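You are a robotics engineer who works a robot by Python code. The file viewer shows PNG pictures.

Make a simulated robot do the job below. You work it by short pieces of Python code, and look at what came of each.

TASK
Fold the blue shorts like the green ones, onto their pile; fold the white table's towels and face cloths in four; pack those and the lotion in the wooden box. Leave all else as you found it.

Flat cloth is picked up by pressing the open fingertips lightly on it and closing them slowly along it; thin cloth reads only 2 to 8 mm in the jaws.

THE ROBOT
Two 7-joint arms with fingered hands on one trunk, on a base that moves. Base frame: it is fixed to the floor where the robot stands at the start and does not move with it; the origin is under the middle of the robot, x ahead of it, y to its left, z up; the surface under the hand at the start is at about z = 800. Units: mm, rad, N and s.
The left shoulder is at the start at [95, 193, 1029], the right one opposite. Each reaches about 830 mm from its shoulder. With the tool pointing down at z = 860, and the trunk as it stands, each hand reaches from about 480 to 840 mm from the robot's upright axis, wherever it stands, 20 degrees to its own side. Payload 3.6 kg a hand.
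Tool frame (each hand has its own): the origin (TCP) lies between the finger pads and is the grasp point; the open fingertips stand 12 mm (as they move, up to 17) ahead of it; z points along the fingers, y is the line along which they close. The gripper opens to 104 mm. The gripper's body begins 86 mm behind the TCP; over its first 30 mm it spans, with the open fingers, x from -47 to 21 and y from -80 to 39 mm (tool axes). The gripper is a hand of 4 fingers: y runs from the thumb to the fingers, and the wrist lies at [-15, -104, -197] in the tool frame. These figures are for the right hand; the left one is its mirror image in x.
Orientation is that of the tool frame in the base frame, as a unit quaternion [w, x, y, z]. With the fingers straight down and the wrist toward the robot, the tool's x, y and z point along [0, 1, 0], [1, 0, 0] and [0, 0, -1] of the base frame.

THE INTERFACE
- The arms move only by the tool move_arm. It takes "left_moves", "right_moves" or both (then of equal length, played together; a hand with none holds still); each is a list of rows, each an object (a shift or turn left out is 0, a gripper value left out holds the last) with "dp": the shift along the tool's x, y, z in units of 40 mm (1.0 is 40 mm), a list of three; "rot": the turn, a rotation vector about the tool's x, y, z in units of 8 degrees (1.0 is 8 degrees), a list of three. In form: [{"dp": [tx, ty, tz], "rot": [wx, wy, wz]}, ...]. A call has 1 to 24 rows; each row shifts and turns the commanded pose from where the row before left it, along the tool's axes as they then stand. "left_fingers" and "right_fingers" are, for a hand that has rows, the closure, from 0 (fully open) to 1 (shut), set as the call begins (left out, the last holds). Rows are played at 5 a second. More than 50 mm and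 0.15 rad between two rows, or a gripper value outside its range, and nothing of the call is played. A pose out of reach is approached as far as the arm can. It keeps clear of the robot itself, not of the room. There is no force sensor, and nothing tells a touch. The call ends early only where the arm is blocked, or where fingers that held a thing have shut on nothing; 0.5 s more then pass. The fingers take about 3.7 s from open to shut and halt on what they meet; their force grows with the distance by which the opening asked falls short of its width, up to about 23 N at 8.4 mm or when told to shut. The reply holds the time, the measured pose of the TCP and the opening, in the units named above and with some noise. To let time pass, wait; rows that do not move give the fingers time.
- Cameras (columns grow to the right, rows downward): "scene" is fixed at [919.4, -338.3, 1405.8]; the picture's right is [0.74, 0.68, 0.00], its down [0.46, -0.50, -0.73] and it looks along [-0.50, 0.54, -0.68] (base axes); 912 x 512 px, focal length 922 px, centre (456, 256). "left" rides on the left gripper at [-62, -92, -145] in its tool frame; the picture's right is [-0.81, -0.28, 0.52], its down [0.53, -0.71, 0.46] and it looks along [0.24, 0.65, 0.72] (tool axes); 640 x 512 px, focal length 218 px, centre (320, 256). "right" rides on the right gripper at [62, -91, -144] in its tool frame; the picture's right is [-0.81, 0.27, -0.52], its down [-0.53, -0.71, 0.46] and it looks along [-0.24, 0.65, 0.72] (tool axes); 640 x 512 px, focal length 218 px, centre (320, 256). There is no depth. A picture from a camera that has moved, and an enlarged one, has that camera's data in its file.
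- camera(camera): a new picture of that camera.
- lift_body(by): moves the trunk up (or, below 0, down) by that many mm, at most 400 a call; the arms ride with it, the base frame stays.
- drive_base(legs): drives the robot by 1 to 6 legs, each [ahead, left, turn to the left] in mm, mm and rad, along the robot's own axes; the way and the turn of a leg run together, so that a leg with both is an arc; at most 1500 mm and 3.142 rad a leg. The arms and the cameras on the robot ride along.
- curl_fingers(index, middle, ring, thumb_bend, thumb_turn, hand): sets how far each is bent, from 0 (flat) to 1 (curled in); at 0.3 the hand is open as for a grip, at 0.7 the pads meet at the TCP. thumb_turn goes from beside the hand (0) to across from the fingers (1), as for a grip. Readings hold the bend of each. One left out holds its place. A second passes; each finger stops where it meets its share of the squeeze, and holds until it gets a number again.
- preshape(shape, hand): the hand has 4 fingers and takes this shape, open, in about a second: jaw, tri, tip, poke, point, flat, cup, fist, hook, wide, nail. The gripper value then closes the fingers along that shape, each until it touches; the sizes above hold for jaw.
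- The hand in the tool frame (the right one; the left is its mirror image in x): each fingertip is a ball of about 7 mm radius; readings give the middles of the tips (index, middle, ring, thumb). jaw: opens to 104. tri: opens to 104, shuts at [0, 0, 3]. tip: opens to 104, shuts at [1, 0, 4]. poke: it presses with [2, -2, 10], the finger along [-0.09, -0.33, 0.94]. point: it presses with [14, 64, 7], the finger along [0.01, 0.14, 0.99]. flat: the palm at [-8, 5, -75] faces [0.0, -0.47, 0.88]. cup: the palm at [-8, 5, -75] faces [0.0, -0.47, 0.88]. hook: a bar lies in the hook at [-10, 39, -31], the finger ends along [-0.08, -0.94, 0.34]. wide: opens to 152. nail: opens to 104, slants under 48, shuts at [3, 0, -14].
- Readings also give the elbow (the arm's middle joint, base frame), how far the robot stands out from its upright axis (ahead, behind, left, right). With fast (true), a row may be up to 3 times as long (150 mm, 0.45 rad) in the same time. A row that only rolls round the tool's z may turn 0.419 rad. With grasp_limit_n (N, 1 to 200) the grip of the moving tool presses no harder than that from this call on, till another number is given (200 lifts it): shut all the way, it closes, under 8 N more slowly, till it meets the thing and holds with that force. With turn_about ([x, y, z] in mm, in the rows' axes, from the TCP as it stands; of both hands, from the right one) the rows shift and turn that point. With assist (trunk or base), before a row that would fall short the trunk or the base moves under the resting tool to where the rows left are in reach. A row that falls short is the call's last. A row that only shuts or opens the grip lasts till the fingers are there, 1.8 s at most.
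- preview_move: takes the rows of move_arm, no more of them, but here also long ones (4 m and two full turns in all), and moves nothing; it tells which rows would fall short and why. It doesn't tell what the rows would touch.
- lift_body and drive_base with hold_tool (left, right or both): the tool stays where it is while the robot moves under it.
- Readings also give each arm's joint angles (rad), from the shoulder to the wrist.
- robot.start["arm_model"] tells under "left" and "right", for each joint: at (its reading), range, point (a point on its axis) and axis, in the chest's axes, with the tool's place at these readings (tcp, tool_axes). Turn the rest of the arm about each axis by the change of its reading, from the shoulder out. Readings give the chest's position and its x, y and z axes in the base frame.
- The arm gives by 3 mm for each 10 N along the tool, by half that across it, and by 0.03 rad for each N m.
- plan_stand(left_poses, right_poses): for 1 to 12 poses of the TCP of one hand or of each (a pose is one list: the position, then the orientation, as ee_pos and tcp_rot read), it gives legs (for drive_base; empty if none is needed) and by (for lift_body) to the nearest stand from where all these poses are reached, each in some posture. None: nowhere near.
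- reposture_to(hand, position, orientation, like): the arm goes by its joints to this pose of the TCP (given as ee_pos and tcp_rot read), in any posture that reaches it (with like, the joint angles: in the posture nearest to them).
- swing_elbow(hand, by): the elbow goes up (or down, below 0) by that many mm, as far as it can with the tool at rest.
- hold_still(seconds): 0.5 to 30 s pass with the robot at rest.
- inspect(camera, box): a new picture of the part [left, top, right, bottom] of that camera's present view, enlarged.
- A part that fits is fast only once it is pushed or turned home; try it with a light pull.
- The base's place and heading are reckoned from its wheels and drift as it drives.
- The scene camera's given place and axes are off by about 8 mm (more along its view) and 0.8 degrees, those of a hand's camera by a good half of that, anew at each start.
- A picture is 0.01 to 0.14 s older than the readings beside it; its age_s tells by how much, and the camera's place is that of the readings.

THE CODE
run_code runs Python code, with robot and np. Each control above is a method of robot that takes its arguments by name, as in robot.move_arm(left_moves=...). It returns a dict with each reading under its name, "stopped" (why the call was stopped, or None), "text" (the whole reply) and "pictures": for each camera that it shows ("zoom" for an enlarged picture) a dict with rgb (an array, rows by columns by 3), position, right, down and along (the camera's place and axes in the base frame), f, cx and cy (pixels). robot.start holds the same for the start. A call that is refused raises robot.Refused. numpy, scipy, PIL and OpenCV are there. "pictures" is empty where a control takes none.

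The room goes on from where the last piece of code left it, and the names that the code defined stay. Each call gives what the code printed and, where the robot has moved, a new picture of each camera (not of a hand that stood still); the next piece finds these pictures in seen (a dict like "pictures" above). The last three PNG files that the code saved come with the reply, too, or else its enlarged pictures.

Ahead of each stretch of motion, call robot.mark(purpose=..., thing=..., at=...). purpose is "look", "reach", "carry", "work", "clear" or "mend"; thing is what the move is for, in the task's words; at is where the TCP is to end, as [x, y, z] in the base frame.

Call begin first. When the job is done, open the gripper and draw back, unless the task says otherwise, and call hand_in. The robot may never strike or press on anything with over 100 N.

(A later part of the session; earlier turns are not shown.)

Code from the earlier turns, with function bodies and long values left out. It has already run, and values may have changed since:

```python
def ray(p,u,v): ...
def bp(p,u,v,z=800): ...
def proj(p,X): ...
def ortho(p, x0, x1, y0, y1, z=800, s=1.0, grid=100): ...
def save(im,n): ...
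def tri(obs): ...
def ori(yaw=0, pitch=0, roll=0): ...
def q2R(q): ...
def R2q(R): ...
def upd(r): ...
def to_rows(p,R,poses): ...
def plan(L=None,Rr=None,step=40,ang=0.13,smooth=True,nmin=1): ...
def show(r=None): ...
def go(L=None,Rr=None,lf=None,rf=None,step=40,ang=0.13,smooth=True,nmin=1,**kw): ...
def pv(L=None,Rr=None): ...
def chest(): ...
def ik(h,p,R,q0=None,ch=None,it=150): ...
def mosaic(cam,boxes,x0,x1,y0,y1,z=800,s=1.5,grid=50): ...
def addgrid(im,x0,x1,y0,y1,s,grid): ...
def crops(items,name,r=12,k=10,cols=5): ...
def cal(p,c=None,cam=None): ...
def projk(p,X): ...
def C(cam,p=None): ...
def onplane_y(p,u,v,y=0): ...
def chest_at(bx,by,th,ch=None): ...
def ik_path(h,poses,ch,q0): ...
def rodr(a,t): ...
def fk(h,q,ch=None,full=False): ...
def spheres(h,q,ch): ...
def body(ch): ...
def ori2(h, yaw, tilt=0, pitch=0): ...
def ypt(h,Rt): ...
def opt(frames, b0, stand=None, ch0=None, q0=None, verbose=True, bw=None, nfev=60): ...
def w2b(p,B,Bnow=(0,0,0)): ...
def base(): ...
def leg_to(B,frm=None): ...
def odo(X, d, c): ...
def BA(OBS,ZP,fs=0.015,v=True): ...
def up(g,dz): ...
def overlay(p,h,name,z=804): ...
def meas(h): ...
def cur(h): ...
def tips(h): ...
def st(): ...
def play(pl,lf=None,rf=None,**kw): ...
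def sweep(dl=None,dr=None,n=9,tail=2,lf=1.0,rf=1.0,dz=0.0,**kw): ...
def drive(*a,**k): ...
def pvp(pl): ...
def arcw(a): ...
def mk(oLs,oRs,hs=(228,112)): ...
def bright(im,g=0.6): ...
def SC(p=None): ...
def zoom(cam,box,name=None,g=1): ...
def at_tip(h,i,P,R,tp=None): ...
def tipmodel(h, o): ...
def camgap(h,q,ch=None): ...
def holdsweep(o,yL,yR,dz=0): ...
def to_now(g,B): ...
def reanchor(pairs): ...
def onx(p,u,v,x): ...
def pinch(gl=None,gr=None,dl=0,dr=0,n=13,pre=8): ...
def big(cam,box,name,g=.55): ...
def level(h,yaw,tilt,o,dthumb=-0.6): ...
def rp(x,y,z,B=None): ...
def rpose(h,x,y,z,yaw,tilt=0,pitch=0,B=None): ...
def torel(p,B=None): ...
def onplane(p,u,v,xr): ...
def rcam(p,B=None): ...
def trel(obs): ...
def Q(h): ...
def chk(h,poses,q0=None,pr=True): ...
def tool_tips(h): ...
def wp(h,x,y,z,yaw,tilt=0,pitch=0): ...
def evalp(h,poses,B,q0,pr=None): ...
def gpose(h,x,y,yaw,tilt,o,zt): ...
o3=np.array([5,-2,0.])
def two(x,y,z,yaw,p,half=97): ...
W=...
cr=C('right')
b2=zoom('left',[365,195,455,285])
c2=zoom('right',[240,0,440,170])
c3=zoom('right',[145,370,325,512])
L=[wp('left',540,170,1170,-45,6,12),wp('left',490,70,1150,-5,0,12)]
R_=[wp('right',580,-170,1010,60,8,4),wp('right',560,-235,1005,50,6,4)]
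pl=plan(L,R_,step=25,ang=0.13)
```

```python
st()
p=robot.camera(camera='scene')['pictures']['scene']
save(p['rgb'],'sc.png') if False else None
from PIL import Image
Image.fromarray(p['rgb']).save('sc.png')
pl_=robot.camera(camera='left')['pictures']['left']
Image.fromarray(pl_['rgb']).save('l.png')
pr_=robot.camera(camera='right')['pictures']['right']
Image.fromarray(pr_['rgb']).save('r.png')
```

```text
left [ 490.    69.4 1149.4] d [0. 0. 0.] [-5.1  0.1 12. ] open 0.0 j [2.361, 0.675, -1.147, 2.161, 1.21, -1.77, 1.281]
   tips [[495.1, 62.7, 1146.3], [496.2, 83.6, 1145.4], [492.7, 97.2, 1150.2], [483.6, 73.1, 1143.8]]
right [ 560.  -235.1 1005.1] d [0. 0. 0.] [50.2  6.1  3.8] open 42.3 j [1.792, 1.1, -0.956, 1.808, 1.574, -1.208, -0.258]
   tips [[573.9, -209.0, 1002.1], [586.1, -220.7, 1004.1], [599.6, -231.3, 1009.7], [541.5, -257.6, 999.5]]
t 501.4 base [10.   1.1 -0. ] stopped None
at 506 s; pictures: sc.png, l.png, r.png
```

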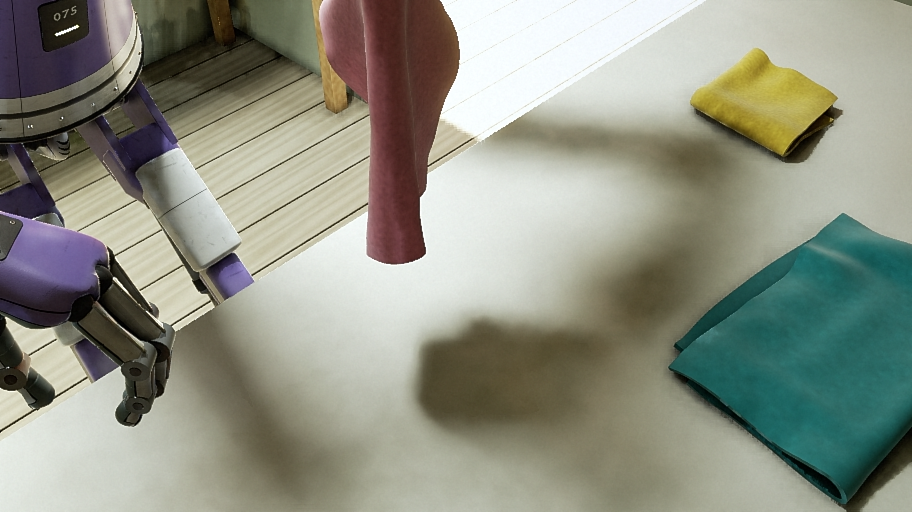

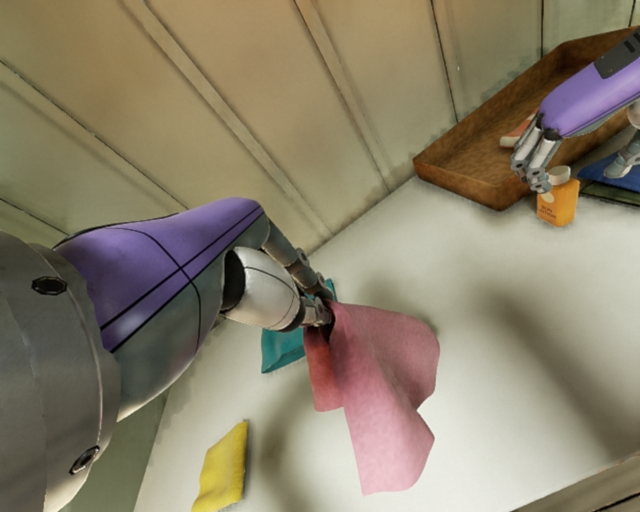

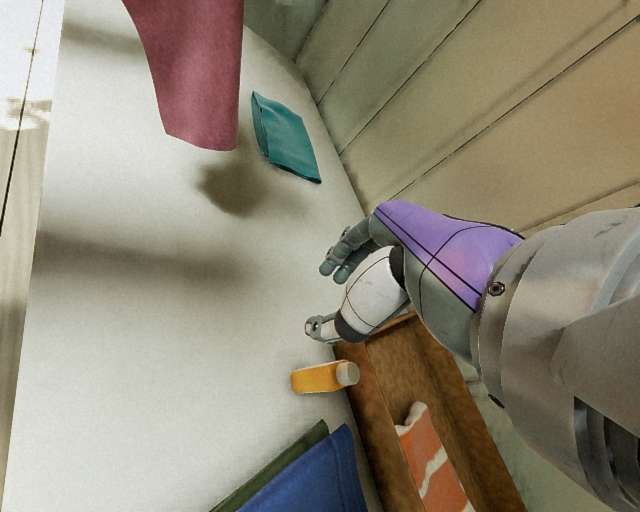

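```python
for pe in (0,-10,-20):
    P=[wp('left',500,45,1105,0,0,8),wp('left',640,40,960,0,0,pe/2),wp('left',770,35,840,0,0,pe)]
    print(pe); print(chk('left',P))
```

```text
0
l [ 490.   44. 1105.] [ 2.31  0.57 -1.24  2.12  1.15 -1.81  1.41] 0.0 0.0 [ 358.  335. 1197.] 95.0
l [630.  39. 960.] [ 2.05  0.44 -1.42  1.56  0.94 -1.41  1.12] 0.0 0.0 [ 382.  298. 1121.] 95.0
l [760.  34. 840.] [ 1.92 -0.07 -1.41  0.34  1.02 -0.87  0.55] 0.1 0.0 [ 393.  138. 1078.] 95.0
[(array([ 2.30945243,  0.5705706 , -1.23936521,  2.11645405,  1.14545232, -1.80615706,  1.41387547]), np.float64(0.01419069373724162), np.float64(0.00014367408834477853), array([ 358.42674862,  335.23965701, 1196.71978604])), (array([ 2.05474005,  0.44405532, -1.41553978,  1.55981671,  0.94378215, -1.41011548,  1.11885628]), np.float64(0.0024586881477809113), np.float64(1.3789602614232606e-05), array([ 382.42671459,  297.92562566, 1120.78255745])), (array([ 1.91789607, -0.07338257, -1.40799447,  0.33955321,  1.02101535, -0.87240751,  0.54675519]), np.float64(0.13685366951262629), np.float64(0.00046848662505093175), array([ 392.70436104,  138.32847125, 1078.18722438]))]
-10
l [ 490.   44. 1105.] [ 2.31  0.57 -1.24  2.12  1.15 -1.81  1.41] 0.0 0.0 [ 358.  335. 1197.] 95.0
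l [630.  39. 960.] [ 2.07  0.41 -1.4   1.47  1.03 -1.44  1.05] 0.0 0.0 [ 386.  288. 1124.] 95.0
l [760.  34. 840.] [ 1.95 -0.19 -1.41  0.07  1.2  -0.96  0.33] 31.0 0.023 [ 394.  139. 1082.] 95.0
[(array([ 2.30945243,  0.5705706 , -1.23936521,  2.11645405,  1.14545232, -1.80615706,  1.41387547]), np.float64(0.01419069373724162), np.float64(0.00014367408834477853), array([ 358.42674862,  335.23965701, 1196.71978604])), (array([ 2.06633006,  0.40958386, -1.40073636,  1.46573225,  1.03433311, -1.43554618,  1.04698019]), np.float64(0.010095882801443226), np.float64(3.866917293314427e-05), array([ 386.0555408 ,  287.78448613, 1124.47113691])), (array([ 1.94883293, -0.18867606, -1.40500458,  0.07491   ,  1.20251113, -0.96000784,  0.32781821]), np.float64(30.980363252351513), np.float64(0.02312413541512415), array([ 393.56477217,  139.42145008, 1082.18960848]))]
-20
l [ 490.   44. 1105.] [ 2.31  0.57 -1.24  2.12  1.15 -1.81  1.41] 0.0 0.0 [ 358.  335. 1197.] 95.0
l [630.  39. 960.] [ 2.08  0.37 -1.39  1.36  1.12 -1.47  0.97] 0.1 0.0 [ 390.  276. 1128.] 95.0
l [760.  34. 840.] [ 1.94 -0.04 -1.43  0.36  1.21 -1.14  0.45] 58.2 0.058 [ 389.  112. 1091.] 95.0
[(array([ 2.30945243,  0.5705706 , -1.23936521,  2.11645405,  1.14545232, -1.80615706,  1.41387547]), np.float64(0.01419069373724162), np.float64(0.00014367408834477853), array([ 358.42674862,  335.23965701, 1196.71978604])), (array([ 2.07776857,  0.37020404, -1.38966782,  1.36153227,  1.11758787, -1.46555987,  0.97409579]), np.float64(0.05793104669123475), np.float64(0.00012689427757525833), array([ 389.71437216,  276.03882392, 1128.08656023])), (array([ 1.94020966, -0.04172501, -1.42758972,  0.36153227,  1.21345229, -1.14394422,  0.44538516]), np.float64(58.21069921260309), np.float64(0.057834526615370294), array([ 388.9498045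 ,  111.58767637, 1091.1818014 ]))]
at 506 s; pictures: none, as the robot has not moved
```

```python
robot.mark(purpose='mend',thing='pink face cloth',at=[745,35,845])
P=[wp('left',490,50,1100,0,0,10),wp('left',620,40,965,0,0,4),wp('left',700,36,890,0,0,2)]
pl=plan(P,None,step=30)
print(pvp(pl))
r=play(pl)
st()
```

```text
12 rows; every row is in reach
True
left [699.7  37.6 890. ] d [0. 0. 0.] [-0.   0.2  2.1] open 0.0 j [1.984, 0.33, -1.524, 1.25, 0.878, -1.155, 1.054]
   tips [[703.1, 30.9, 884.8], [703.9, 52.3, 885.2], [700.1, 65.5, 890.8], [692.2, 40.7, 885.6]]
right [ 560.  -234.7 1005.4] d [0. 0. 0.] [50.2  6.1  3.8] open 42.3 j [1.796, 1.1, -0.956, 1.808, 1.576, -1.211, -0.258]
   tips [[573.9, -208.6, 1002.4], [586.1, -220.3, 1004.4], [599.6, -230.9, 1010.0], [541.5, -257.2, 999.8]]
t 509.4 base [10.   1.1 -0. ] stopped None
at 510 s; pictures: scene, left
```

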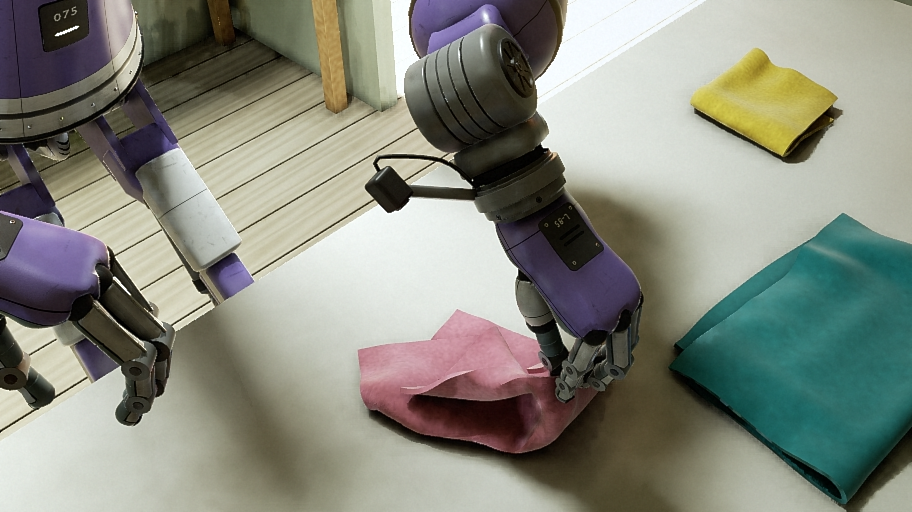

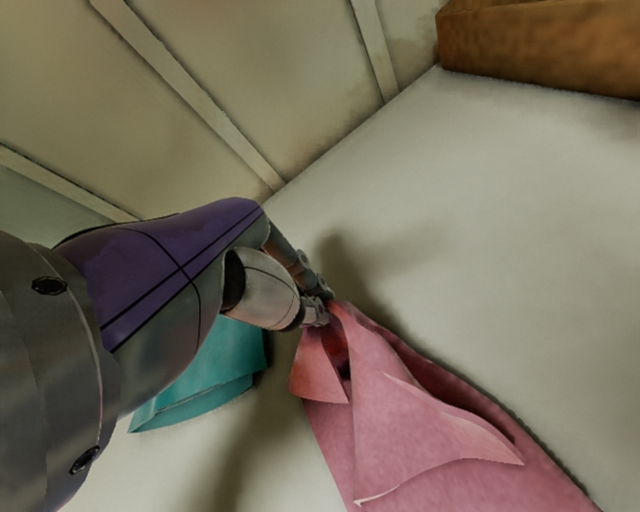

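```python
sc=SC(seen['scene'])
for uv in [(359,349),(458,309),(362,395),(520,452),(410,396),(600,390),(672,368)]:
    print(uv,bp(sc,*uv,803).round(0))
z=zoom('scene',[330,280,650,470],'z1.png')
z2=zoom('left',[260,260,640,512],'z2.png')
```

```text
(359, 349) [501.  -1. 803.]
(458, 309) [533.  94. 803.]
(362, 395) [541. -34. 803.]
(520, 452) [675.  13. 803.]
(410, 396) [571.  -7. 803.]
(600, 390) [685. 106. 803.]
(672, 368) [716. 168. 803.]
at 510 s; pictures: z1.png, z2.png
```

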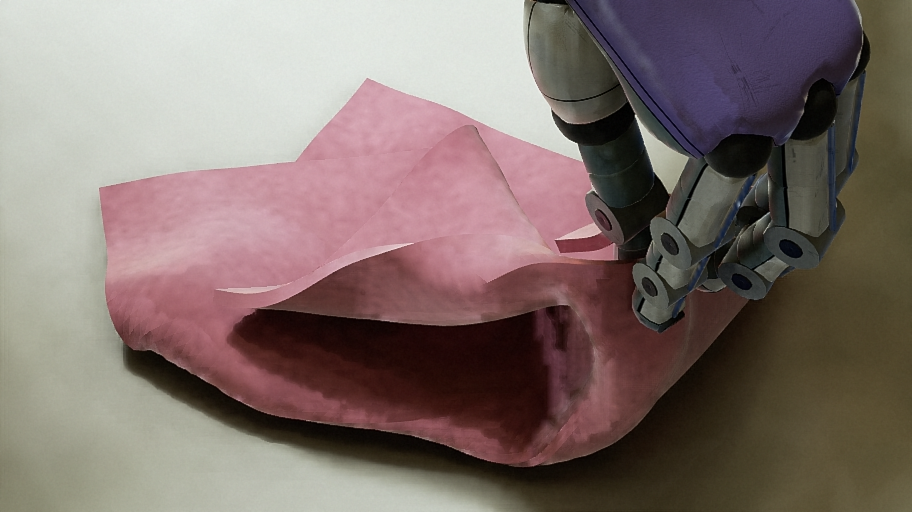

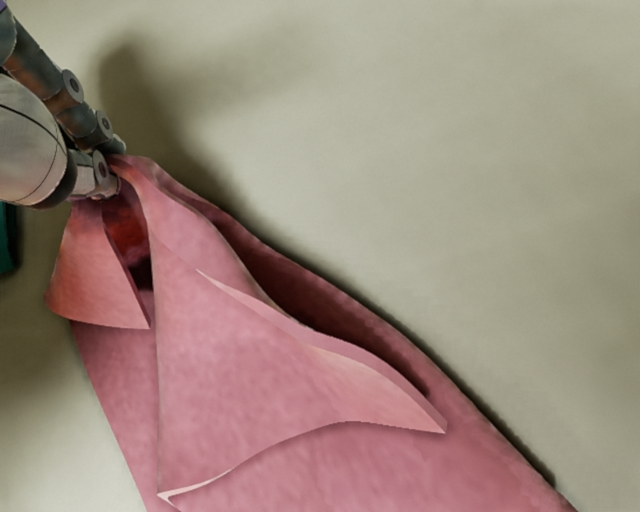

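```python
cr=C('right')
print(type(cr), cr.keys() if hasattr(cr,'keys') else None)
Image.fromarray(cr['rgb']).save('r.png')
for h in ('left','right'):
    for t in tips(h):
        print(h,np.round(t,0),np.round(proj(sc,np.array(t)),0))
print(sc['position'], seen['scene']['position'])
try: print(o3)
except Exception as e: print(e)
z=zoom('scene',[0,300,240,440],'z1.png')
```

```text
<class 'dict'> dict_keys(['position', 'right', 'down', 'along', 'f', 'cx', 'cy', 'age_s', 'rgb', 'k'])
Traceback (most recent call last):
  File "code224", line 6, in <module>
    print(h,np.round(t,0),np.round(proj(sc,np.array(t)),0))
                          ~~~~~~~~^^^^^^^^^^^^^^^^^^^^^^^^
ValueError: setting an array element with a sequence. The requested array has an inhomogeneous shape after 1 dimensions. The detected shape was (2,) + inhomogeneous part.
at 510 s; pictures: r.png
```

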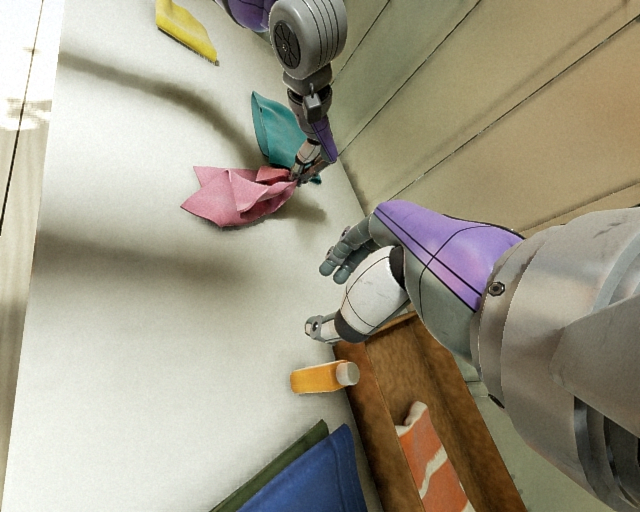

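```python
print(tips('left'))
print(proj(sc,np.array([700,37,885.])))
print(sc['position'], seen['scene']['position'])
try: print(o3)
except Exception as e: print(e)
zr=zoom('right',[165,130,325,258],'z2.png')
zs=zoom('scene',[0,300,240,440],'z1.png')
print(zr.keys(), zr['rgb'].shape)
```

```text
[[703.09302706  30.91484824 884.80229731]
 [703.88034475  52.31387267 885.1920203 ]
 [700.07254504  65.49788808 890.79312726]
 [692.15577048  40.71198234 885.62848232]]
(array([571.44154514, 386.60323956]), np.float64(659.1417048765193))
[ 924.45667633 -319.66271308 1407.78310832] [ 919.5 -338.2 1405.7]
[ 5. -2.  0.]
dict_keys(['position', 'right', 'down', 'along', 'f', 'cx', 'cy', 'age_s', 'rgb', 'cam', 'k', 'raw']) (512, 640, 3)
at 510 s; pictures: z2.png, z1.png
```

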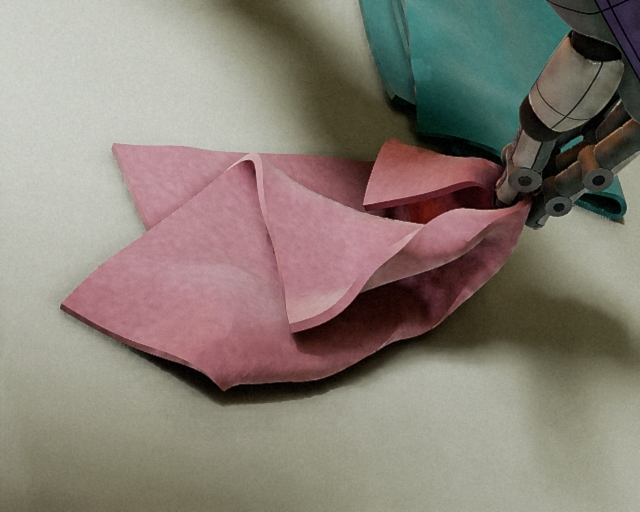

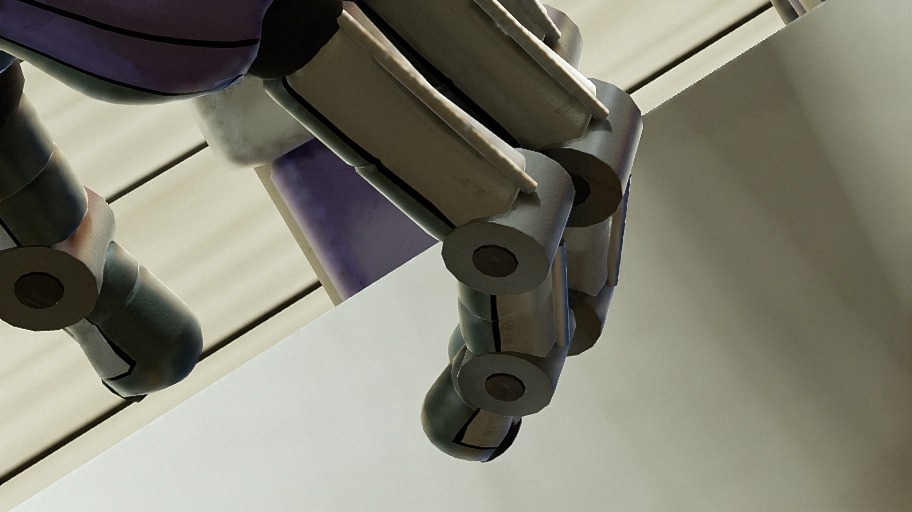

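```python
for uv in [(62,307),(113,144),(222,388),(146,229),(255,155),(292,332),(624,220)]:
    print(uv,bp(zr,*uv,804).round(0))
# scene offset from thumb tip of right
tt=tips('right')
for i,uv in ((3,(155/3.8,300+352/3.8*1.0)),(2,(468/3.8,300+420/3.8))):
    print(i,uv,proj(sc,tt[i]), bp(sc,*uv,tt[i][2]).round(0), tt[i].round(0))
print(zs['f'],zs['cx'],zs['cy'],zs['rgb'].shape)
for a,b in (((62,307),(359,349)),((113,144),(458,309))):
    print(tri([(zr,*a),(sc,*b)]))
```

```text
(62, 307) [503.  -7. 804.]
(113, 144) [531.  92. 804.]
(222, 388) [561. -39. 804.]
(146, 229) [540.  44. 804.]
(255, 155) [599. 111. 804.]
(292, 332) [599.  -3. 804.]
(624, 220) [887. 151. 804.]
3 (40.78947368421053, 392.63157894736844) (array([ 40.22986896, 411.24829907]), np.float64(505.06958820383784)) [ 530. -250. 1000.] [ 542. -257. 1000.]
2 (123.15789473684211, 410.5263157894737) (array([133.37685954, 429.99878817]), np.float64(482.74419733929335)) [ 584. -228. 1010.] [ 600. -231. 1010.]
3292.7444962978248 1667.2 -161.4 (512, 912, 3)
(array([503.09267915,  -3.59290282, 803.52657889]), [array([-1. , -5.3]), array([-1. ,  2.2])])
(array([531.76143091,  94.65900521, 801.78643622]), [array([0.2, 0.3]), array([ 0. , -0.2])])
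at 510 s; pictures: none, as the robot has not moved
```

```python
print(gpose('right',515,15,120,0,40,808.7))
for yaw in (110,125,143):
    for pit in (0,-10):
        print(yaw,pit)
        P=[wp('right',530,-100,950,(50+yaw)/2,3,0),wp('right',515,15,860,yaw,3,pit),wp('right',515,15,812,yaw,3,pit)]
        chk('right',P)
print('left')
chk('left',[wp('left',600,150,900,0,0,0),wp('left',540,80,812,0,0,0)])
Image.fromarray(ortho(zr,450,750,-100,200,z=804,s=2.5,grid=50)).save('o.png') if isinstance(ortho(zr,450,750,-100,200,z=804,s=2.5,grid=50),np.ndarray) else ortho(zr,450,750,-100,200,z=804,s=2.5,grid=50).save('o.png')
```

```text
(array([515.        ,  15.        , 812.63074261]), Rotation.from_matrix(array([[-0.8660254 , -0.4998713 , -0.01134367],
                            [-0.5       ,  0.8658025 ,  0.01964781],
                            [ 0.        ,  0.02268733, -0.99974261]])))
110 0
r [ 520. -101.  950.] [ 1.78  0.79 -1.06  1.75  1.66 -1.29 -0.53] 0.0 0.0 [ 318. -398. 1067.] 82.0
r [505.  14. 860.] [ 1.7   0.42 -1.19  1.46  1.69 -1.33 -1.02] 0.1 0.0 [ 364. -297. 1025.] 69.0
r [505.  14. 812.] [ 1.63  0.4  -1.22  1.4   1.65 -1.27 -1.1 ] 0.0 0.0 [ 357. -292. 1003.] 72.0
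110 -10
r [ 520. -101.  950.] [ 1.78  0.79 -1.06  1.75  1.66 -1.29 -0.53] 0.0 0.0 [ 318. -398. 1067.] 82.0
r [505.  14. 860.] [ 1.77  0.37 -1.26  1.48  1.57 -1.38 -0.91] 0.0 0.0 [ 375. -281. 1040.] 68.0
r [505.  14. 812.] [ 1.7   0.36 -1.3   1.44  1.52 -1.31 -0.96] 0.0 0.0 [ 368. -278. 1018.] 71.0
125 0
r [ 520. -101.  950.] [ 1.78  0.76 -1.06  1.69  1.73 -1.34 -0.69] 0.1 0.0 [ 324. -391. 1067.] 75.0
r [505.  14. 860.] [ 1.74  0.33 -1.19  1.3   1.77 -1.48 -1.31] 0.0 0.0 [ 375. -271. 1031.] 57.0
r [505.  14. 812.] [ 1.67  0.32 -1.22  1.25  1.73 -1.43 -1.39] 0.0 0.0 [ 368. -266. 1010.] 62.0
125 -10
r [ 520. -101.  950.] [ 1.78  0.76 -1.06  1.69  1.73 -1.34 -0.69] 0.1 0.0 [ 324. -391. 1067.] 75.0
r [505.  14. 860.] [ 1.79  0.31 -1.26  1.39  1.65 -1.48 -1.19] 0.1 0.0 [ 380. -265. 1043.] 57.0
r [505.  14. 812.] [ 1.71  0.3  -1.3   1.34  1.6  -1.42 -1.25] 0.0 0.0 [ 373. -261. 1021.] 62.0
143 0
r [ 520. -101.  950.] [ 1.79  0.71 -1.05  1.61  1.8  -1.42 -0.87] 0.0 0.0 [ 332. -380. 1067.] 65.0
r [505.  14. 860.] [ 1.78  0.22 -1.22  1.12  1.81 -1.67 -1.63] 0.1 0.0 [ 385. -236. 1041.] 53.0
r [505.  14. 812.] [ 1.72  0.2  -1.25  1.05  1.77 -1.62 -1.71] 0.0 0.0 [ 379. -229. 1021.] 60.0
143 -10
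r [ 520. -101.  950.] [ 1.79  0.71 -1.05  1.61  1.8  -1.42 -0.87] 0.0 0.0 [ 332. -380. 1067.] 65.0
r [505.  14. 860.] [ 1.81  0.24 -1.27  1.27  1.69 -1.62 -1.51] 0.0 0.0 [ 386. -243. 1048.] 52.0
r [505.  14. 812.] [ 1.74  0.23 -1.31  1.22  1.65 -1.55 -1.58] 0.0 0.0 [ 380. -239. 1027.] 59.0
left
l [590. 149. 900.] [ 1.98  0.81 -1.52  1.84  0.9  -1.25  1.13] 0.0 0.0 [ 322.  397. 1103.] 95.0
l [530.  79. 812.] [ 1.81  0.68 -1.62  1.97  0.62 -1.32  1.45] 0.0 0.0 [ 338.  364. 1054.] 95.0
at 510 s; pictures: o.png
```

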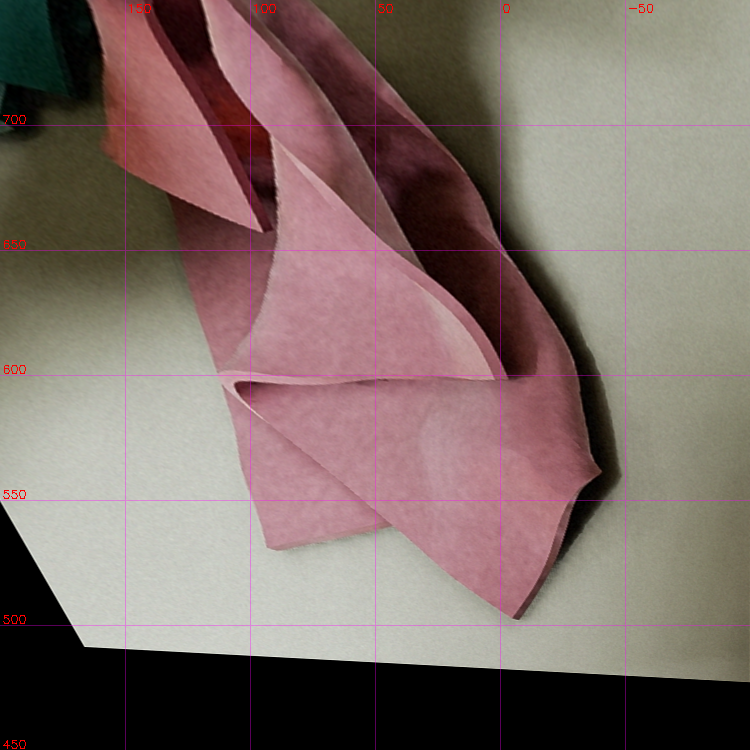

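```python
robot.mark(purpose='mend',thing='pink face cloth',at=[725,36,858])
r=go([wp('left',725,36,858,0,0,4)],None,step=25)
robot.mark(purpose='clear',thing='pink face cloth',at=[725,40,885])
r=go([wp('left',727,36,862,0,0,4),wp('left',727,40,885,0,0,4)],None,lf=0.55,step=4,nmin=7)
st()
```

```text
left [727.4  39.7 885. ] d [0. 0. 0.] [ 0.1 -0.   4.1] open 45.1 j [1.963, 0.276, -1.503, 1.107, 0.853, -1.082, 0.99]
   tips [[758.6, 33.8, 883.7], [758.5, 50.0, 883.8], [759.0, 66.7, 886.2], [697.7, 40.0, 879.7]]
right [ 560.1 -234.8 1005.1] d [0. 0. 0.] [50.2  6.1  3.8] open 42.3 j [1.794, 1.1, -0.956, 1.806, 1.576, -1.21, -0.258]
   tips [[574.0, -208.7, 1002.1], [586.2, -220.4, 1004.1], [599.7, -231.0, 1009.7], [541.6, -257.3, 999.5]]
t 512.2 base [10.   1.1 -0. ] stopped None
at 512 s; pictures: scene, left
```

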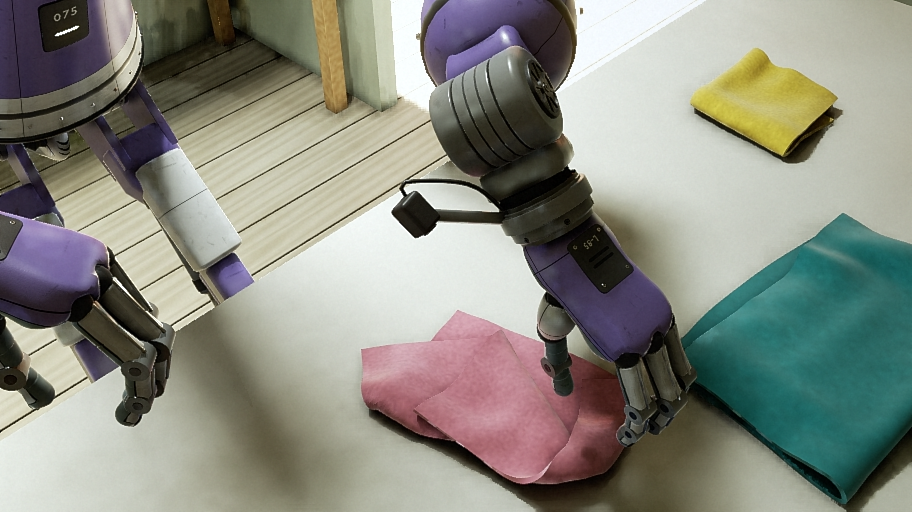

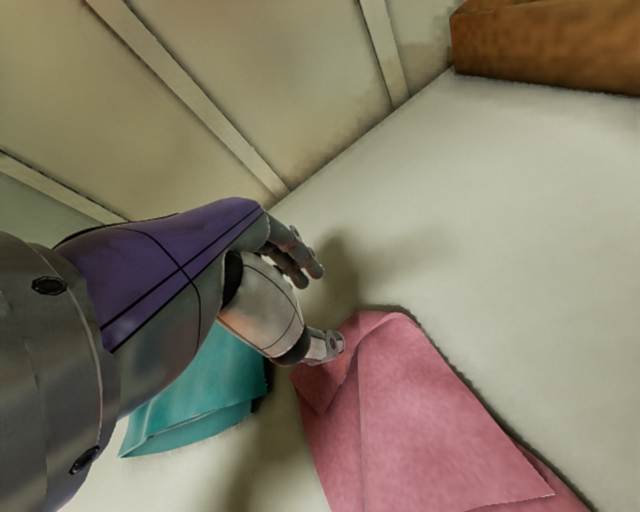

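```python
sc=SC(seen['scene'])
zr=zoom('right',[165,130,325,258],'z2.png')
zs=zoom('scene',[330,280,650,490],'z1.png')
def osave(im,n):
    (Image.fromarray(im) if isinstance(im,np.ndarray) else im).save(n)
osave(ortho(zr,450,750,-100,200,z=804,s=2.5,grid=50),'o.png')
```

```text
at 512 s; pictures: z2.png, z1.png, o.png
```

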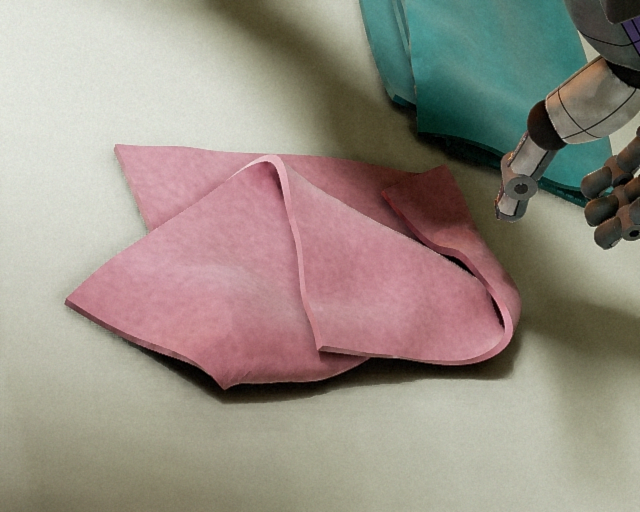

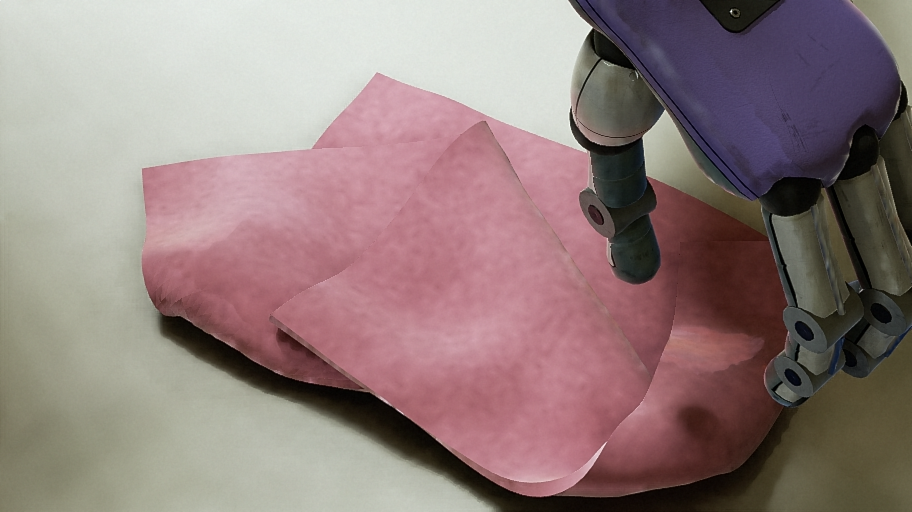

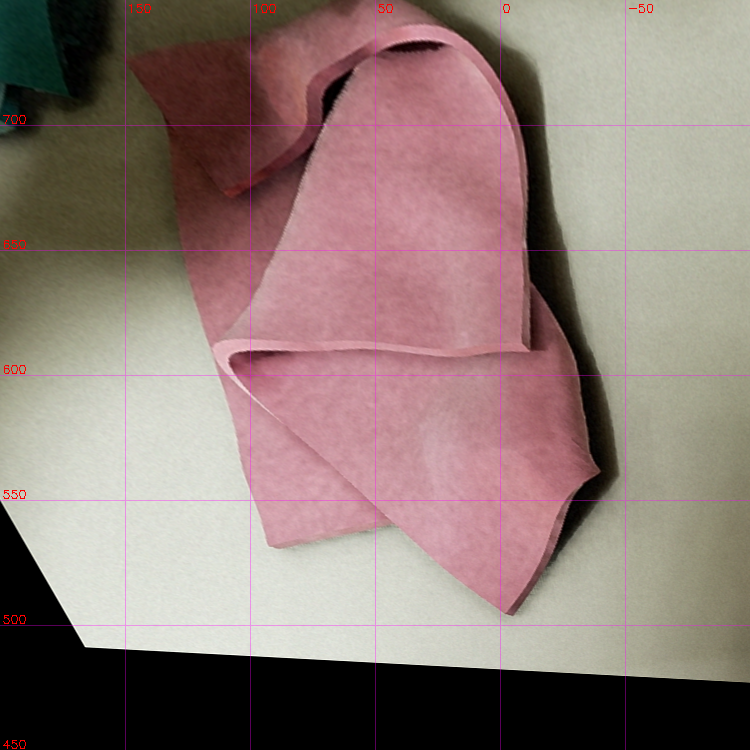

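```python
print(tipmodel('right',40)); print(tipmodel('left',40))
for h,x,y,yaw in (('right',530,7,140),('left',545,70,10)):
    for t in (-3,0,3,6):
        g=gpose(h,x,y,yaw,t,40,808.7)
        T=g[0]+g[1].apply(np.array(tipmodel(h,40)))
        print(h,t,g[0].round(1),T.round(1).tolist())
import dis
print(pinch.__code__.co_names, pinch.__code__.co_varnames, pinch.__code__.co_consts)
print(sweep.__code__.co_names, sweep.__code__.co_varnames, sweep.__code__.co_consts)
```

```text
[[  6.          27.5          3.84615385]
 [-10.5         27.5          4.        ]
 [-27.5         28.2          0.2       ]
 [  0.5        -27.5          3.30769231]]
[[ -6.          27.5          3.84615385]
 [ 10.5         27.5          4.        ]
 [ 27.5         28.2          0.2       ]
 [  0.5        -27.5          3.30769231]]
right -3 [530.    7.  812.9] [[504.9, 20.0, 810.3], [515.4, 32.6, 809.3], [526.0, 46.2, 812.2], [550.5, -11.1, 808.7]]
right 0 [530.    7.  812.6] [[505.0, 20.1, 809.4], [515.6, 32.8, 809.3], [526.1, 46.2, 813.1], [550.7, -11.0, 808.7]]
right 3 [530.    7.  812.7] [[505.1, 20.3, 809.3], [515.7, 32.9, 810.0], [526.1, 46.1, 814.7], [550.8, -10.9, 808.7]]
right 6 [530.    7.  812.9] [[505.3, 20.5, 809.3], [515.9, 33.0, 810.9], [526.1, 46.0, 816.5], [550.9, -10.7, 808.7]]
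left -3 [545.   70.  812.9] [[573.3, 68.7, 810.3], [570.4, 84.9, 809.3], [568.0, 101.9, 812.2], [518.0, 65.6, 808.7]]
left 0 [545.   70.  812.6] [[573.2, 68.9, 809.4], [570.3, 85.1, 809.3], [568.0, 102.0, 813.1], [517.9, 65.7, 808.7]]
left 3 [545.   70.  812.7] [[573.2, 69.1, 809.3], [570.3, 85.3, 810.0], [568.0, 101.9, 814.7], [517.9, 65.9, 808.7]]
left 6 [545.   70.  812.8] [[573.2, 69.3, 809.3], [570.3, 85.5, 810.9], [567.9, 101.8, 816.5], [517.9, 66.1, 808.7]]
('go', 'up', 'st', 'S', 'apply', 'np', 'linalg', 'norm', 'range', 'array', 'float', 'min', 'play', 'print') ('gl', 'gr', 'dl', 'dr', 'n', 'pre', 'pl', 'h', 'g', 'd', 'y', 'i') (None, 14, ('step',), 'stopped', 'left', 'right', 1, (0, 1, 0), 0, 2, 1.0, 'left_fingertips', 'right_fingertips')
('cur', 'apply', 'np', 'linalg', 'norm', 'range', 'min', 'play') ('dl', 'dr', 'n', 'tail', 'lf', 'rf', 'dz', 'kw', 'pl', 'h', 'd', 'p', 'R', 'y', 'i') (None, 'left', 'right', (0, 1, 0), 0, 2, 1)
at 512 s; pictures: none, as the robot has not moved
```

```python
gC=gpose('right',530,7,140,0,40,808.7)
robot.mark(purpose='mend',thing='pink face cloth corner',at=[530,7,813])
pl=plan([wp('left',650,130,915,5,0,2),wp('left',548,185,890,10,0,1)],[wp('right',535,-70,930,105,2,2),up(gC,35)],step=35)
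print(pvp(pl))
r=play(pl,0.62,0.62)
st()
```

```text
13 rows; every row is in reach
True
left [548.  185.2 889.2] d [0. 0. 0.] [10.  -0.2  1. ] open 38.9 j [1.913, 0.958, -1.503, 2.08, 0.784, -1.381, 1.37]
   tips [[575.2, 183.4, 885.7], [573.1, 201.0, 885.3], [571.2, 217.1, 888.6], [521.0, 180.3, 885.8]]
right [531.3   7.8 847.8] d [0. 0. 0.] [139.8   0.2   1.2] open 39.5 j [1.773, 0.157, -1.194, 0.935, 1.782, -1.71, -1.674]
   tips [[507.3, 20.3, 844.1], [517.6, 33.5, 844.0], [527.7, 47.7, 848.3], [551.9, -9.1, 843.8]]
t 515.7 base [10.   1.2 -0. ] stopped None
at 516 s; pictures: scene, right, left
```

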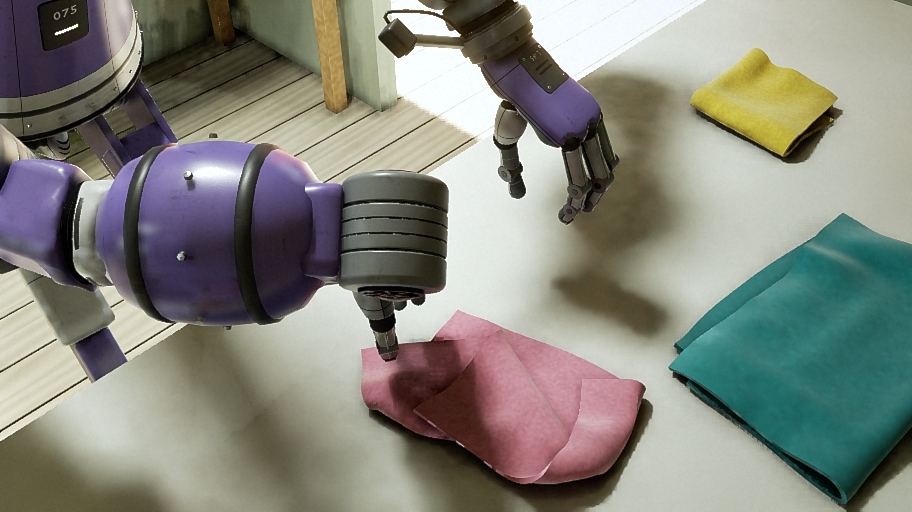

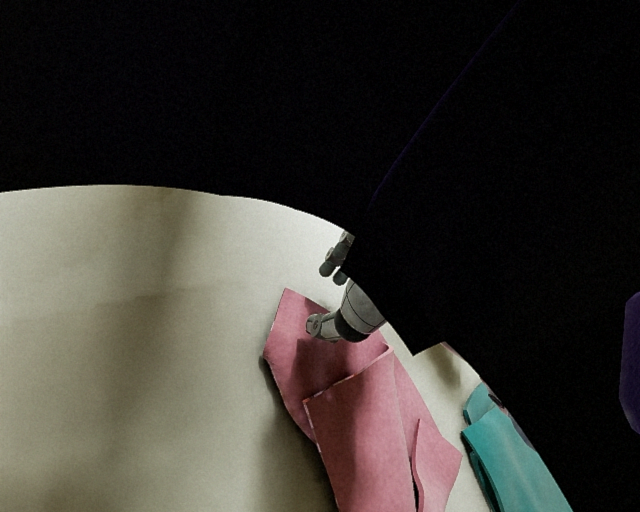

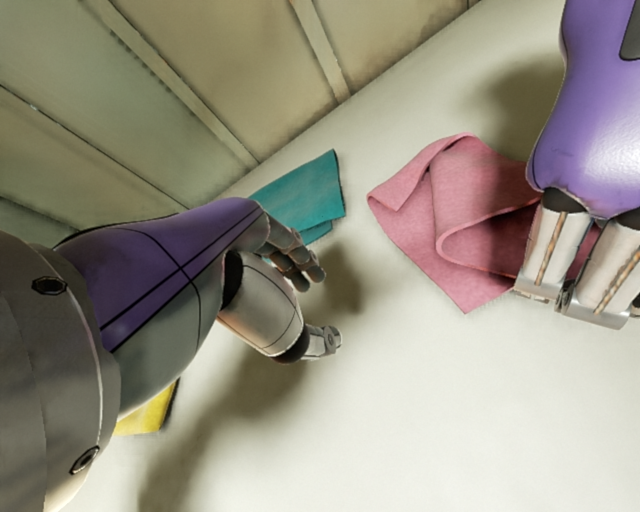

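```python
cr=C('right',seen['right']); cl=C('left',seen['left'])
print('C',bp(cr,286,289,805).round(1),'edge',bp(cr,330,309,806).round(1),'other',bp(cr,264,355,815).round(1))
print('D',bp(cl,465,314,804).round(1),bp(cl,512,288,804).round(1),bp(cl,400,245,804).round(1))
```

```text
C [505.8  -2.9 805. ] edge [536.3  41.  806. ] other [558.2 -42.8 815. ]
D [533.5  87.9 804. ] [543.   46.4 804. ] [628.2 113.4 804. ]
at 516 s; pictures: none, as the robot has not moved
```

```python
gC=gpose('right',529.5,7.5,140,0,40,808.9)
robot.mark(purpose='mend',thing='pink face cloth corner',at=[529.5,7.5,813])
pinch(None,gC,0,0,n=9,pre=8)
r=go(None,[wp('right',527,-5,845,132,0,0)],step=12)
st(); print(tool_tips('right').round(1))
```

```text
left [547.9 185.4 889.5] d [0. 0. 0.] [10.  -0.2  1. ] open 38.9 j [1.915, 0.96, -1.501, 2.082, 0.785, -1.382, 1.368]
   tips [[575.1, 183.6, 886.0], [573.0, 201.2, 885.6], [571.1, 217.3, 888.9], [520.9, 180.5, 886.1]]
right [529.9   7.5 814.4] d [0.4 0.  1.6] [139.7   0.2   1.2] open 39.8 j [1.744, 0.148, -1.246, 0.892, 1.784, -1.658, -1.731]
   tips [[506.0, 20.1, 810.7], [516.2, 33.3, 810.6], [526.3, 47.4, 814.9], [551.5, -11.1, 810.6]]
t 516.7 base [10.1  1.1 -0. ] stopped None
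left [547.9 185.4 889.3] d [0. 0. 0.] [10.  -0.2  1. ] open 38.9 j [1.915, 0.96, -1.501, 2.082, 0.785, -1.382, 1.368]
   tips [[575.1, 183.6, 885.8], [573.0, 201.2, 885.4], [571.1, 217.3, 888.7], [520.9, 180.5, 885.9]]
right [530.2   7.6 815. ] d [0.7 0.1 2.2] [139.8   0.3   1.2] open 0.0 j [1.744, 0.15, -1.244, 0.894, 1.784, -1.656, -1.731]
   tips [[525.0, 4.3, 811.3], [534.0, 18.6, 811.1], [548.4, 28.6, 815.0], [539.2, 0.3, 810.8]]
t 520.6 base [10.   1.1 -0. ] stopped None
[[-6.5, 26.4, 4.0], [11.2, 27.4, 4.4], [27.4, 28.4, 1.0], [-0.1, -27.5, 2.9]] [[5.9, 1.8, 3.7], [-10.8, 4.1, 4.1], [-27.8, -0.3, 0.2], [-0.2, -11.7, 3.9]]
left [548.1 185.6 889.1] d [0. 0. 0.] [10.  -0.2  1. ] open 38.9 j [1.915, 0.96, -1.501, 2.082, 0.785, -1.381, 1.368]
   tips [[575.3, 183.8, 885.6], [573.2, 201.4, 885.2], [571.3, 217.5, 888.5], [521.1, 180.7, 885.7]]
right [526.7  -5.6 845.9] d [0. 0. 0.] [132.1   0.2   0.2] open 0.0 j [1.747, 0.267, -1.199, 1.105, 1.789, -1.616, -1.511]
   tips [[521.1, -8.2, 842.2], [532.6, 4.5, 842.3], [547.5, 12.8, 845.8], [534.0, -14.4, 842.4]]
t 521.6 base [10.   1.1 -0. ] stopped None
[[  5.9   1.8   3.7]
 [-11.1   3.5   3.6]
 [-27.8  -0.3   0.2]
 [  0.5 -11.4   3.5]]
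at 522 s; pictures: scene, right
```

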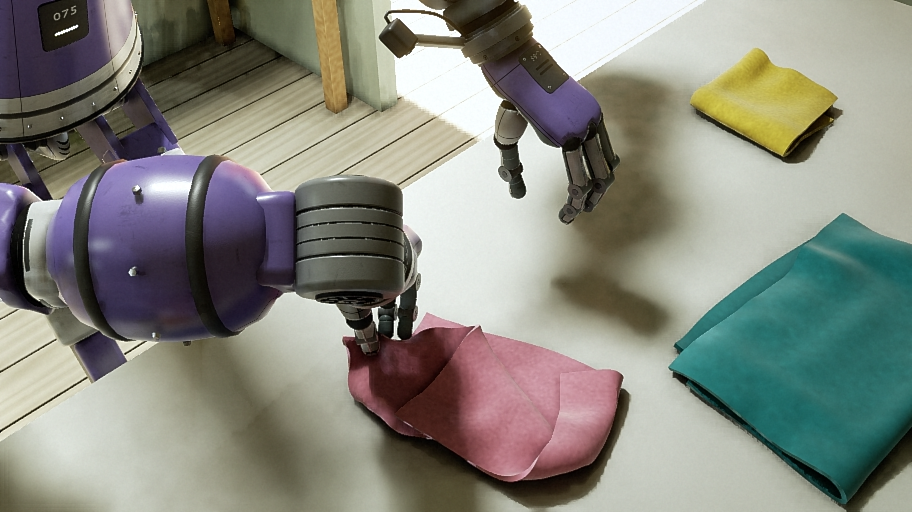

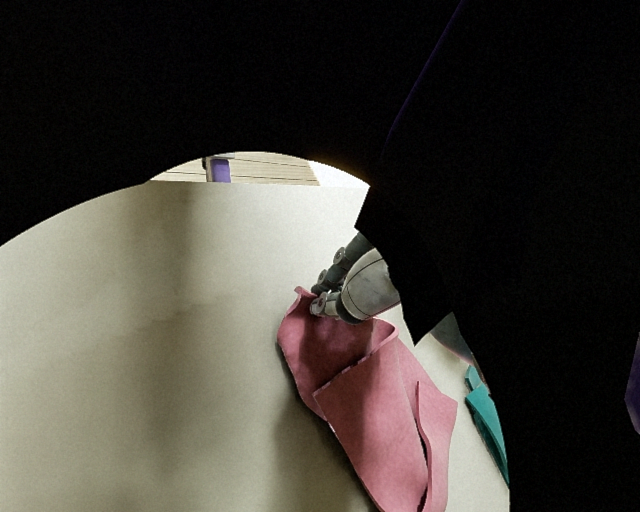

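```python
robot.mark(purpose='mend',thing='pink face cloth',at=[500,-115,880])
pl=plan(None,[wp('right',520,-40,885,90,0,0),wp('right',510,-80,892,55,0,0),wp('right',500,-115,880,20,0,0)],step=20,ang=0.14)
print(pvp(pl))
r=play(pl)
st()
cl=C('left'); osave(cl['rgb'],'l.png')
```

```text
14 rows; every row is in reach
True
left [548.2 185.8 889.1] d [0. 0. 0.] [10.  -0.2  1. ] open 38.9 j [1.944, 0.962, -1.536, 2.082, 0.792, -1.368, 1.381]
   tips [[575.4, 184.0, 885.6], [573.3, 201.6, 885.2], [571.4, 217.7, 888.5], [521.2, 180.9, 885.7]]
right [ 500.1 -113.9  880. ] d [0. 0. 0.] [19.8 -0.2  0. ] open 0.0 j [1.578, 0.89, -1.15, 2.197, 0.813, -1.328, 0.883]
   tips [[498.9, -108.0, 876.4], [508.6, -123.9, 876.3], [509.2, -140.2, 879.7], [492.0, -120.1, 876.5]]
t 525.0 base [10.   1.1 -0. ] stopped None
at 525 s; pictures: scene, right, l.png
```

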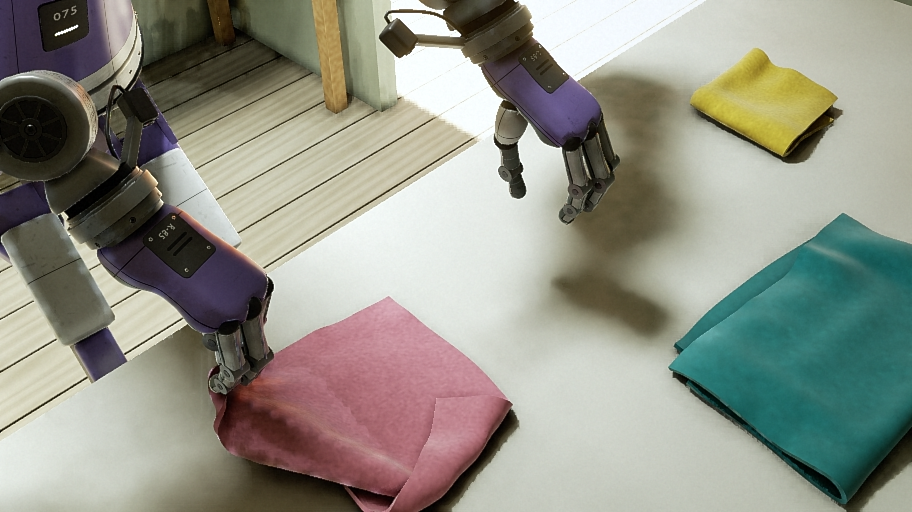

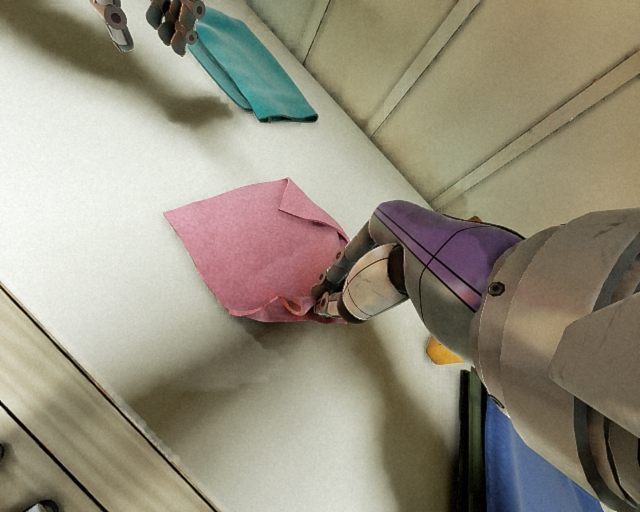

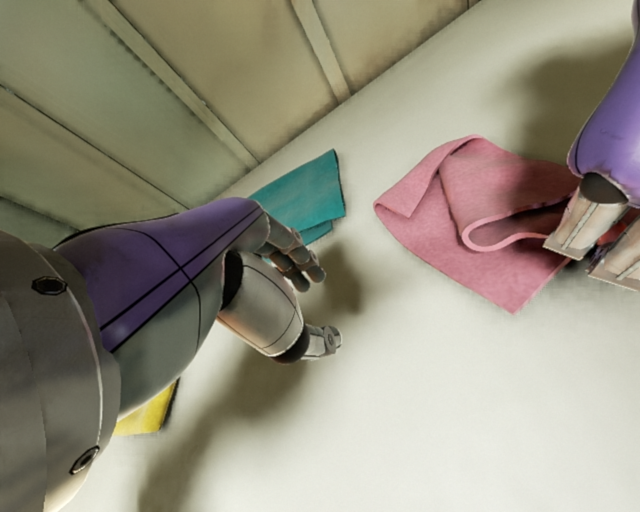

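```python
sc=SC(seen['scene'])
zr=zoom('right',[150,160,370,336],'z2.png')
zl=zoom('left',[400,130,640,322],'z3.png')
osave(ortho(zr,400,700,-200,100,z=804,s=2.5,grid=50),'o.png')
print(bp(sc,389,296,804).round(1), bp(C('right',seen['right']),163,213,804).round(1))
```

```text
[474.6  61.5 804. ] [475.1  55.2 804. ]
at 525 s; pictures: z2.png, z3.png, o.png
```

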